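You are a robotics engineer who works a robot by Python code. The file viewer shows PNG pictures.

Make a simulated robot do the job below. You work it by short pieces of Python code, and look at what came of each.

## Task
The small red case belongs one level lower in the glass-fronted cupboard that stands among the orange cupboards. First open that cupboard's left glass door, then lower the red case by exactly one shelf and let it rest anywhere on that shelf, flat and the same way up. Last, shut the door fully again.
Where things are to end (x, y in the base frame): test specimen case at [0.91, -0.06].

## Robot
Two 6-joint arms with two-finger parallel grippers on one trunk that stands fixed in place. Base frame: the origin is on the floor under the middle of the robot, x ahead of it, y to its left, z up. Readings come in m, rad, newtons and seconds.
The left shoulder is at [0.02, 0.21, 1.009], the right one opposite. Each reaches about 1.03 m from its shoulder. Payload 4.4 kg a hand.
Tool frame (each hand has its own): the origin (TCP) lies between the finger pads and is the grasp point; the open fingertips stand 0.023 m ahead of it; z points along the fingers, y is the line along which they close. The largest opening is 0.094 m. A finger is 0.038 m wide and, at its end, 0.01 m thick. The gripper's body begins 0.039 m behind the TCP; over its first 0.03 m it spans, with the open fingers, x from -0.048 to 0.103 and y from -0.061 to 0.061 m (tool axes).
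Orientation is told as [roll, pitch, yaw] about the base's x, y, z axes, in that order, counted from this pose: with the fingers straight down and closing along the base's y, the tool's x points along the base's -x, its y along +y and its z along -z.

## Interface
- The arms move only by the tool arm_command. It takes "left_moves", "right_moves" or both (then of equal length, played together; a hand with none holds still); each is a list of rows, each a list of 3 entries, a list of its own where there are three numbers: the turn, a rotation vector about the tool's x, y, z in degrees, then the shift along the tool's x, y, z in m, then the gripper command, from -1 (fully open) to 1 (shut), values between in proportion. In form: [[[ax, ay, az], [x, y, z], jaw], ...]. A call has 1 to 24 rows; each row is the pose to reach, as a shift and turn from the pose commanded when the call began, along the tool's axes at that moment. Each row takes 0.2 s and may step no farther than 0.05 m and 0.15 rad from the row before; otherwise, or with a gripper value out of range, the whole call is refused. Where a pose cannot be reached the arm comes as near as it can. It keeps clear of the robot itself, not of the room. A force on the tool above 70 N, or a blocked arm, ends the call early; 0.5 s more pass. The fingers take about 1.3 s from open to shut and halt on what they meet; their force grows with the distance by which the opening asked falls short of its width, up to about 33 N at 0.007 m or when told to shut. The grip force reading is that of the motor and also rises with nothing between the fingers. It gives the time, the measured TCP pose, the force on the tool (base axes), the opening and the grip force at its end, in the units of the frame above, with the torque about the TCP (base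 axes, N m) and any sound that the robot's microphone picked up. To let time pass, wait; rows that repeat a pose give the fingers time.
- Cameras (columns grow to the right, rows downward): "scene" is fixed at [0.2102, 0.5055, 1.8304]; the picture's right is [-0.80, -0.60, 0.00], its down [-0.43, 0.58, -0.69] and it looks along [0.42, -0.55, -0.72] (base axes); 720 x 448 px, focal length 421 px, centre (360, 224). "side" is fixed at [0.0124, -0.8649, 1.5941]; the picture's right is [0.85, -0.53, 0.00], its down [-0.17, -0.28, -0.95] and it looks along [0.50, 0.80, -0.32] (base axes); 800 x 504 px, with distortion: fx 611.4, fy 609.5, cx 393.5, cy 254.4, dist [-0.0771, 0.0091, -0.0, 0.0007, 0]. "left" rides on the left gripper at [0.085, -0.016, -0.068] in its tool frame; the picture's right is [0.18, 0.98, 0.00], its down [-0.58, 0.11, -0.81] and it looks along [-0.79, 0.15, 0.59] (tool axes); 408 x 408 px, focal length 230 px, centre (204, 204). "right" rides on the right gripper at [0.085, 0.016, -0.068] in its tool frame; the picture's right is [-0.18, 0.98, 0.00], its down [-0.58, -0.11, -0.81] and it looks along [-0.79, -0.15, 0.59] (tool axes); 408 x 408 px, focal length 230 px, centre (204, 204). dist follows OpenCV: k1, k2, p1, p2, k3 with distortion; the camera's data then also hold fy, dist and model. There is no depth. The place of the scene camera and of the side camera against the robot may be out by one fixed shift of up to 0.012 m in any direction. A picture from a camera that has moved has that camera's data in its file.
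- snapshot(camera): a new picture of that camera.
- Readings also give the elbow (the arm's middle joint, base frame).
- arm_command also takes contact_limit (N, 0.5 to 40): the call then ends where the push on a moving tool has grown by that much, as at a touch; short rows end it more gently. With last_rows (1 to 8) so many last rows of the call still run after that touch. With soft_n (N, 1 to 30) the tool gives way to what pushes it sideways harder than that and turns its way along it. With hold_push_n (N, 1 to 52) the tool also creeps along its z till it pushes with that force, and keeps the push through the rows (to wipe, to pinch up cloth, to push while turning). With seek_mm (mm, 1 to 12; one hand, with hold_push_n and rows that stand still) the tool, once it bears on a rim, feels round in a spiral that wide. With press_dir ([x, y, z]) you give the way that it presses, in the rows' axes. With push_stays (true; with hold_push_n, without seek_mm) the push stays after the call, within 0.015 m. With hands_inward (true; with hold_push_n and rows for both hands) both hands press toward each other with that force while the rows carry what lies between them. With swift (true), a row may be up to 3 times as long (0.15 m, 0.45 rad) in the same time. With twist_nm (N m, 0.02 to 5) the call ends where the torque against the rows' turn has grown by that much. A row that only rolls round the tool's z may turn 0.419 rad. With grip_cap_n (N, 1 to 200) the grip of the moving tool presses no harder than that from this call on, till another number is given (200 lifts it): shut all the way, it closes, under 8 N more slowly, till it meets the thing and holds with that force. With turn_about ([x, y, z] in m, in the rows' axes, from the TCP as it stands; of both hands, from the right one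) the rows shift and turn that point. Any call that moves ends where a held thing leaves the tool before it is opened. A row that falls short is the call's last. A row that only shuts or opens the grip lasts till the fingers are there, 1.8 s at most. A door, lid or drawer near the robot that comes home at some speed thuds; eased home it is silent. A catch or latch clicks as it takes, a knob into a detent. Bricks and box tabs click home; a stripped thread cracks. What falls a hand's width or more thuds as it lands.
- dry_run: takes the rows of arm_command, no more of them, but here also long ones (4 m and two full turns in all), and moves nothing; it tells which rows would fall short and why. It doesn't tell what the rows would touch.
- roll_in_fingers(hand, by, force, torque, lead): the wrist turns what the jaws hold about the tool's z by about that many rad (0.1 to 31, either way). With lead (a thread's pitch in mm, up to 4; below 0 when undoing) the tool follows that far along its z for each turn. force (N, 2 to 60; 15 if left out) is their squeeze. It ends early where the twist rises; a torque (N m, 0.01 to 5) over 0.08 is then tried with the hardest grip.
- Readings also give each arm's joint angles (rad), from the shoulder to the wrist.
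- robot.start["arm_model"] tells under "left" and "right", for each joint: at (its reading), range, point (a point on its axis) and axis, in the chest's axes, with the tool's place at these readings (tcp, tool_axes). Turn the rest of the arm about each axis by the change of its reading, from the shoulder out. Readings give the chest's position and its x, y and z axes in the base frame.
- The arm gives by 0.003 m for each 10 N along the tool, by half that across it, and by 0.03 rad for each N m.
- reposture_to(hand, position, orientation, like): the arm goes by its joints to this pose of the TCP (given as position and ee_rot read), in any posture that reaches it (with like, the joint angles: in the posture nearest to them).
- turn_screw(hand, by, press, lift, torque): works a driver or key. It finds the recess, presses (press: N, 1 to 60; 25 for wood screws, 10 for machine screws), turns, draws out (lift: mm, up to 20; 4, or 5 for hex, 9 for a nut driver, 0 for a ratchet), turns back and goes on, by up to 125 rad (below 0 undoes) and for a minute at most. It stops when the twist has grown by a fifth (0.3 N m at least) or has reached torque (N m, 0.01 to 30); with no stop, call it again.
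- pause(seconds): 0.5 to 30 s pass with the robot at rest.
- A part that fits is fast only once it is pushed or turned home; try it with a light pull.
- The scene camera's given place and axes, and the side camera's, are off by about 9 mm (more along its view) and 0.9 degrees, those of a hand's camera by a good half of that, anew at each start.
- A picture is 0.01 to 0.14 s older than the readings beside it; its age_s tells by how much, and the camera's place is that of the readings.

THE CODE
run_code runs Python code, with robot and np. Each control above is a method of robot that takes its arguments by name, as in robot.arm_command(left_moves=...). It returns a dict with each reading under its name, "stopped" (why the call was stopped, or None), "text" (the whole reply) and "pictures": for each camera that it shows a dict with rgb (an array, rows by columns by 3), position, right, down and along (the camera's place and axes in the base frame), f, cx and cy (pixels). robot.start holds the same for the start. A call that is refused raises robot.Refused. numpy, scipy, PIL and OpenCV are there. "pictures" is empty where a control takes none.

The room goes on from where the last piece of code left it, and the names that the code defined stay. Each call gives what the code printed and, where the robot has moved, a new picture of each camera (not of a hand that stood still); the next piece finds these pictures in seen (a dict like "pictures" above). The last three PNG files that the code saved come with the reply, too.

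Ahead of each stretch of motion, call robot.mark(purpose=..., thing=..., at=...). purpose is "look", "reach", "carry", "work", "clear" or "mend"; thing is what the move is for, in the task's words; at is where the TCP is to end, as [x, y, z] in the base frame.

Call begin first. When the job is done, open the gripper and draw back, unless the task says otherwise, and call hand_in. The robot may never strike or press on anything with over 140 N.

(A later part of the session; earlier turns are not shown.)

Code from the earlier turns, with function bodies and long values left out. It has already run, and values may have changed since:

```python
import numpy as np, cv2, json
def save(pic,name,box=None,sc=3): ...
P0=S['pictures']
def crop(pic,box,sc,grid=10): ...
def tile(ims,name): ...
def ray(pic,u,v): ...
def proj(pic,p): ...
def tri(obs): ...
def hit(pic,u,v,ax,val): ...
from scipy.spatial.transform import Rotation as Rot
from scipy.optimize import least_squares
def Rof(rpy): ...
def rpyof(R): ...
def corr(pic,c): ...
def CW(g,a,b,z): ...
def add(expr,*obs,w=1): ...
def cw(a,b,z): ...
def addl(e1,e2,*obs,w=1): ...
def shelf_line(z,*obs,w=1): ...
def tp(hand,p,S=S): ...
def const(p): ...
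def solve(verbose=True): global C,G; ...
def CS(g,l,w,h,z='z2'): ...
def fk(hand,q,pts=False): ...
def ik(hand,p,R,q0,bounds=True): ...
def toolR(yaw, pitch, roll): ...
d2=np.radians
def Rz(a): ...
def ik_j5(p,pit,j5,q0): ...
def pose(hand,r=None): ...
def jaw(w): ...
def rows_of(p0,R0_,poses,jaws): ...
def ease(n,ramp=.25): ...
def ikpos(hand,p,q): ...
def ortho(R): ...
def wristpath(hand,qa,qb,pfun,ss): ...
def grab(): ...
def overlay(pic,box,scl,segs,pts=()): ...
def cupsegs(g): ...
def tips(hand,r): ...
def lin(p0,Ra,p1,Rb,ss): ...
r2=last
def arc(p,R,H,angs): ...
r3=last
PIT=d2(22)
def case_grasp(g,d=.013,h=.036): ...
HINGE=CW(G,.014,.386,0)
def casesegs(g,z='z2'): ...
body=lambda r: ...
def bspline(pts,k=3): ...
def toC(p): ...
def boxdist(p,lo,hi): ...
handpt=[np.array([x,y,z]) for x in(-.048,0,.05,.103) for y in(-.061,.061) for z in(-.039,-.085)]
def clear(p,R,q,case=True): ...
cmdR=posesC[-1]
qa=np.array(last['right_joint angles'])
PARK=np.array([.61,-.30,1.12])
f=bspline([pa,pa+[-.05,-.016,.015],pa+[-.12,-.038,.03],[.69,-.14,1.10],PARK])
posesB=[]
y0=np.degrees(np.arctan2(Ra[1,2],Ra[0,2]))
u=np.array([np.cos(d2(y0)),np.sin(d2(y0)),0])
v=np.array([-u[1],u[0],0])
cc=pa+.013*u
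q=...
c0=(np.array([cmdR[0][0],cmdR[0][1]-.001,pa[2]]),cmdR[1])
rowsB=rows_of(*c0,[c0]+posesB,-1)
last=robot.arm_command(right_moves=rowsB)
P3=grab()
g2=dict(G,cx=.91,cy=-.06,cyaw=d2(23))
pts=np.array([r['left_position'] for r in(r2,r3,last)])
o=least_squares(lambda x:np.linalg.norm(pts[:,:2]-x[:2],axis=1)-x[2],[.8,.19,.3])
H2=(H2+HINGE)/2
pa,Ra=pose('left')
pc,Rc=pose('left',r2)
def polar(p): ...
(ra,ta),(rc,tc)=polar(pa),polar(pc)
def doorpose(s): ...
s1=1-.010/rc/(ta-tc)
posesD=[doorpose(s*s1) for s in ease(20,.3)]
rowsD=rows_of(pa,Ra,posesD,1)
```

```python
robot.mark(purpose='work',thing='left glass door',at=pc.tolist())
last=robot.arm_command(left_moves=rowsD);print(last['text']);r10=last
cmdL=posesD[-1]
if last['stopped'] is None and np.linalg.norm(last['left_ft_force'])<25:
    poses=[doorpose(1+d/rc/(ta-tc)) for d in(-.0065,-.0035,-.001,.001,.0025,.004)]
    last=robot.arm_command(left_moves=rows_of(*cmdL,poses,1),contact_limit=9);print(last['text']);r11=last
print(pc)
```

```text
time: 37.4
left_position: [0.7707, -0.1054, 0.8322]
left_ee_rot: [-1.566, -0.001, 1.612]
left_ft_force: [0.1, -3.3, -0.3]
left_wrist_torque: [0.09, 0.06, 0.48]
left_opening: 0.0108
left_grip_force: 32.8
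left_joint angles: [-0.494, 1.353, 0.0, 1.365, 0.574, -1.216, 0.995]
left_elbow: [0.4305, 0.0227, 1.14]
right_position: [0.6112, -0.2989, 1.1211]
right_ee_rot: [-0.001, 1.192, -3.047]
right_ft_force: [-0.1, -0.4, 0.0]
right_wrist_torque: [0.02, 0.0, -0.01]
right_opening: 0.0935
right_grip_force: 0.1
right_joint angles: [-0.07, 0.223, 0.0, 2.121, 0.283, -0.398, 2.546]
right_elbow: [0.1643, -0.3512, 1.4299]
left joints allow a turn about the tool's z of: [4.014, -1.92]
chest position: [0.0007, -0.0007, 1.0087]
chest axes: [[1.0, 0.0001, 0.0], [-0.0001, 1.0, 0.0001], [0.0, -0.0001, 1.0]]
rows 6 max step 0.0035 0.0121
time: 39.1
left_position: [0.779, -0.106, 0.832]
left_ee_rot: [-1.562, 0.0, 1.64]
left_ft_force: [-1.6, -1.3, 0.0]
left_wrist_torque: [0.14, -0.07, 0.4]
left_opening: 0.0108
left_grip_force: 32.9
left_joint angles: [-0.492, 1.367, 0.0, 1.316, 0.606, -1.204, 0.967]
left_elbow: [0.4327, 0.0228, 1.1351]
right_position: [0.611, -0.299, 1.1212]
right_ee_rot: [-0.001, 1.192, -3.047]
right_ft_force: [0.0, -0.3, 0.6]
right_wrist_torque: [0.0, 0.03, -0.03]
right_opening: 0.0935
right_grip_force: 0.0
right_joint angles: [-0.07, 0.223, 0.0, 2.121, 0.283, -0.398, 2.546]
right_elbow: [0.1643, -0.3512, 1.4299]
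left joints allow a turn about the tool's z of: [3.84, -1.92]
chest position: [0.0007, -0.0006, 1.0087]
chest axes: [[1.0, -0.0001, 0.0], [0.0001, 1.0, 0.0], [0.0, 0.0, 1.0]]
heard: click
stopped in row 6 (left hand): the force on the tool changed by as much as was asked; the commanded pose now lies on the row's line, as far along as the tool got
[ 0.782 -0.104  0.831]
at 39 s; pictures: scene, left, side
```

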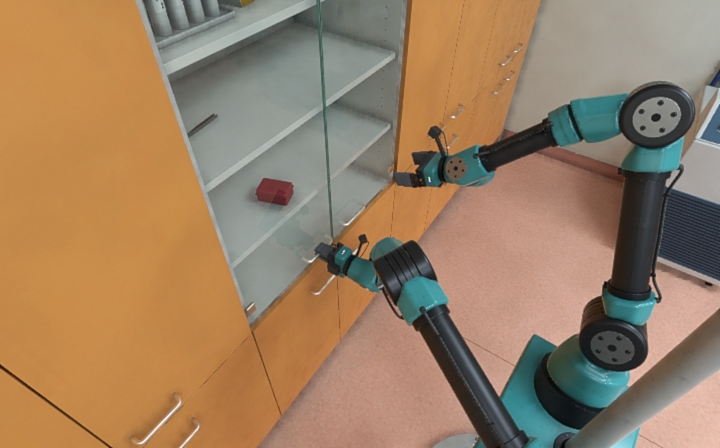

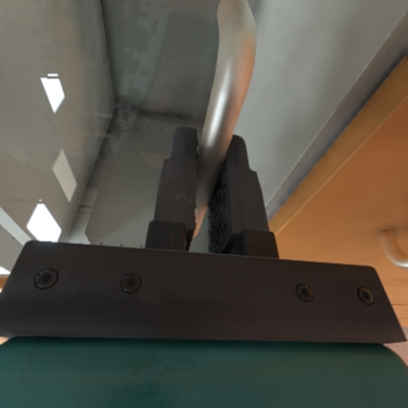

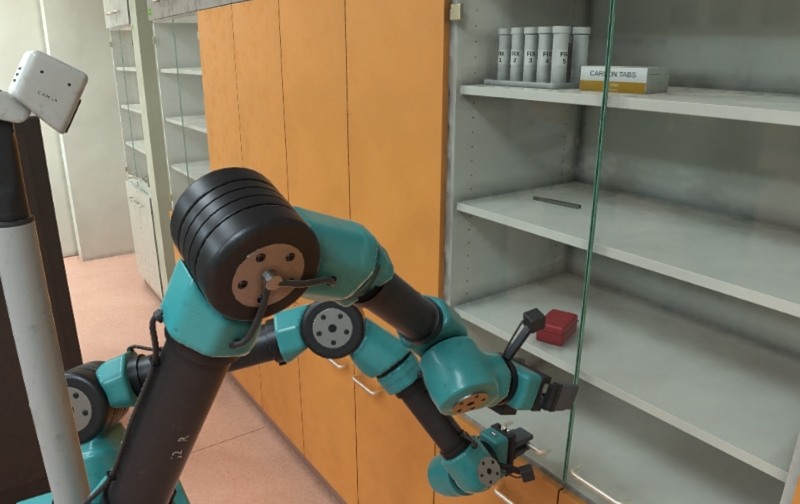

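```python
P4=grab()
tile([crop(P['side'],(580,20,630,160),7) for P in(P0,P4)]+[crop(P['scene'],(300,10,350,150),7) for P in(P0,P4)],'a.png')
```

```text
at 39 s; pictures: a.png
```

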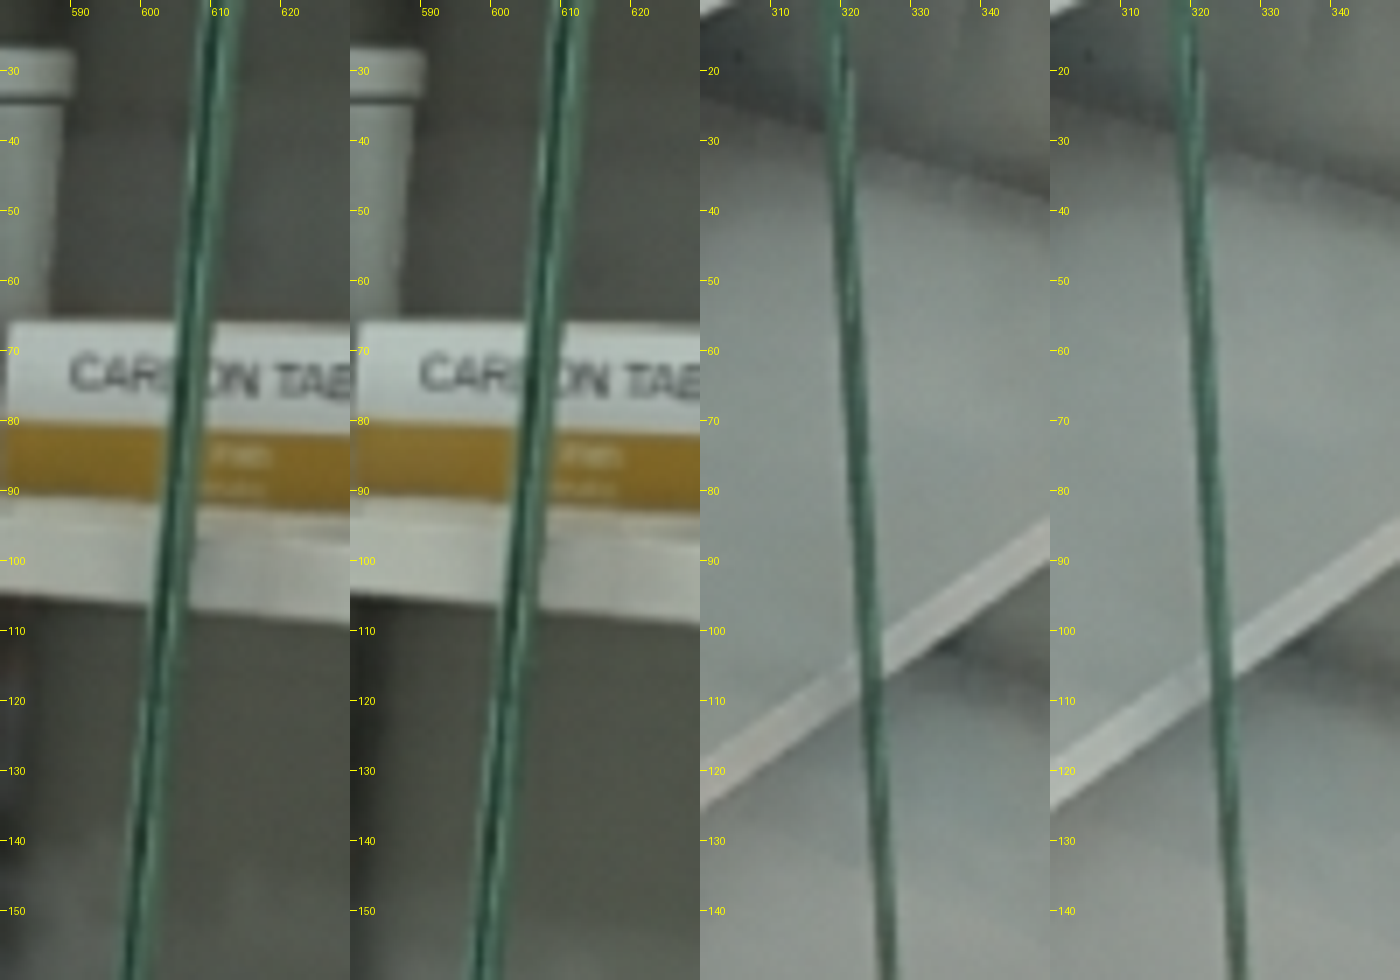

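```python
pa,Ra=pose('left');pe=pa-.14*Ra[:,2]
poses=[(pa,Ra)]+lin(pa,Ra,pe,Ra,ease(7,.4))
robot.mark(purpose='clear',thing='left glass door',at=pe.tolist())
last=robot.arm_command(left_moves=rows_of(pa,Ra,poses,[jaw(.04)]+[jaw(w) for w in(.05,.06,.07,.08,.09,.094,.094)]));print(last['text'])
A=robot.snapshot(camera='side')['pictures']['side'];B=robot.snapshot(camera='scene')['pictures']['scene']
tile([crop(P,(440,0,680,504),2.2,50) for P in(P0['side'],A)]+[crop(P,(150,0,380,340),2.2,50) for P in(P0['scene'],B)],'a.png')
```

```text
rows 8 max step 0.0279 0
time: 41.6
left_position: [0.6399, -0.1133, 0.8316]
left_ee_rot: [-1.568, -0.004, 1.635]
left_ft_force: [0.2, -0.3, -0.1]
left_wrist_torque: [0.02, 0.03, -0.03]
left_opening: 0.094
left_grip_force: 0.1
left_joint angles: [-0.625, 1.297, 0.0, 1.707, 0.689, -1.482, 1.131]
left_elbow: [0.3938, -0.0142, 1.1848]
right_position: [0.6111, -0.2988, 1.1212]
right_ee_rot: [-0.001, 1.192, -3.047]
right_ft_force: [-1.5, 1.2, 0.5]
right_wrist_torque: [-0.02, 0.01, -0.01]
right_opening: 0.0935
right_grip_force: 0.0
right_joint angles: [-0.07, 0.223, 0.0, 2.121, 0.283, -0.398, 2.546]
right_elbow: [0.1643, -0.3512, 1.4299]
left joints allow a turn about the tool's z of: [4.014, -1.745]
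chest position: [0.0007, -0.0006, 1.0087]
chest axes: [[1.0, 0.0, 0.0], [0.0, 1.0, 0.0], [0.0, 0.0, 1.0]]
at 42 s; pictures: scene, left, side
```

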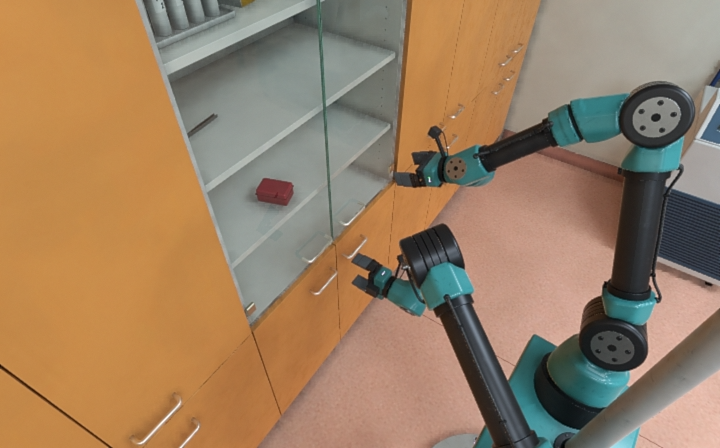

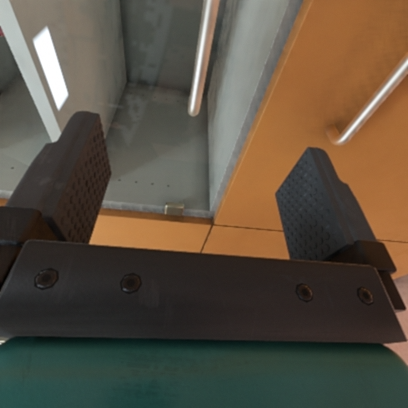

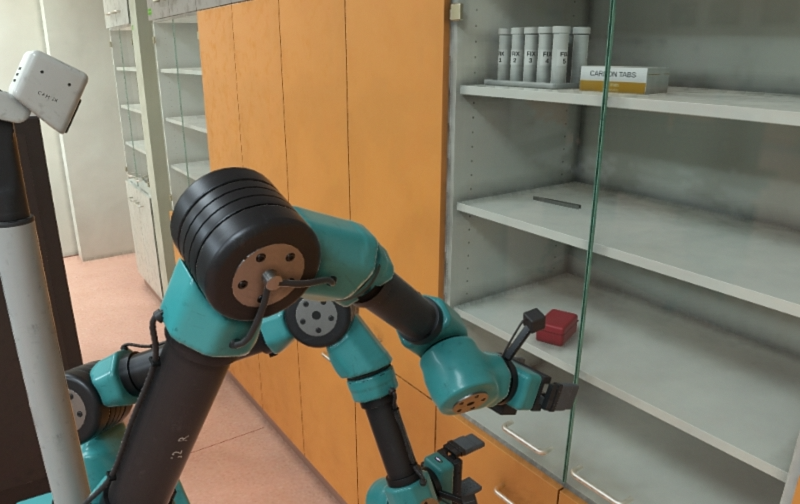

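Request:
hand_in()

```text
Handed in.
```

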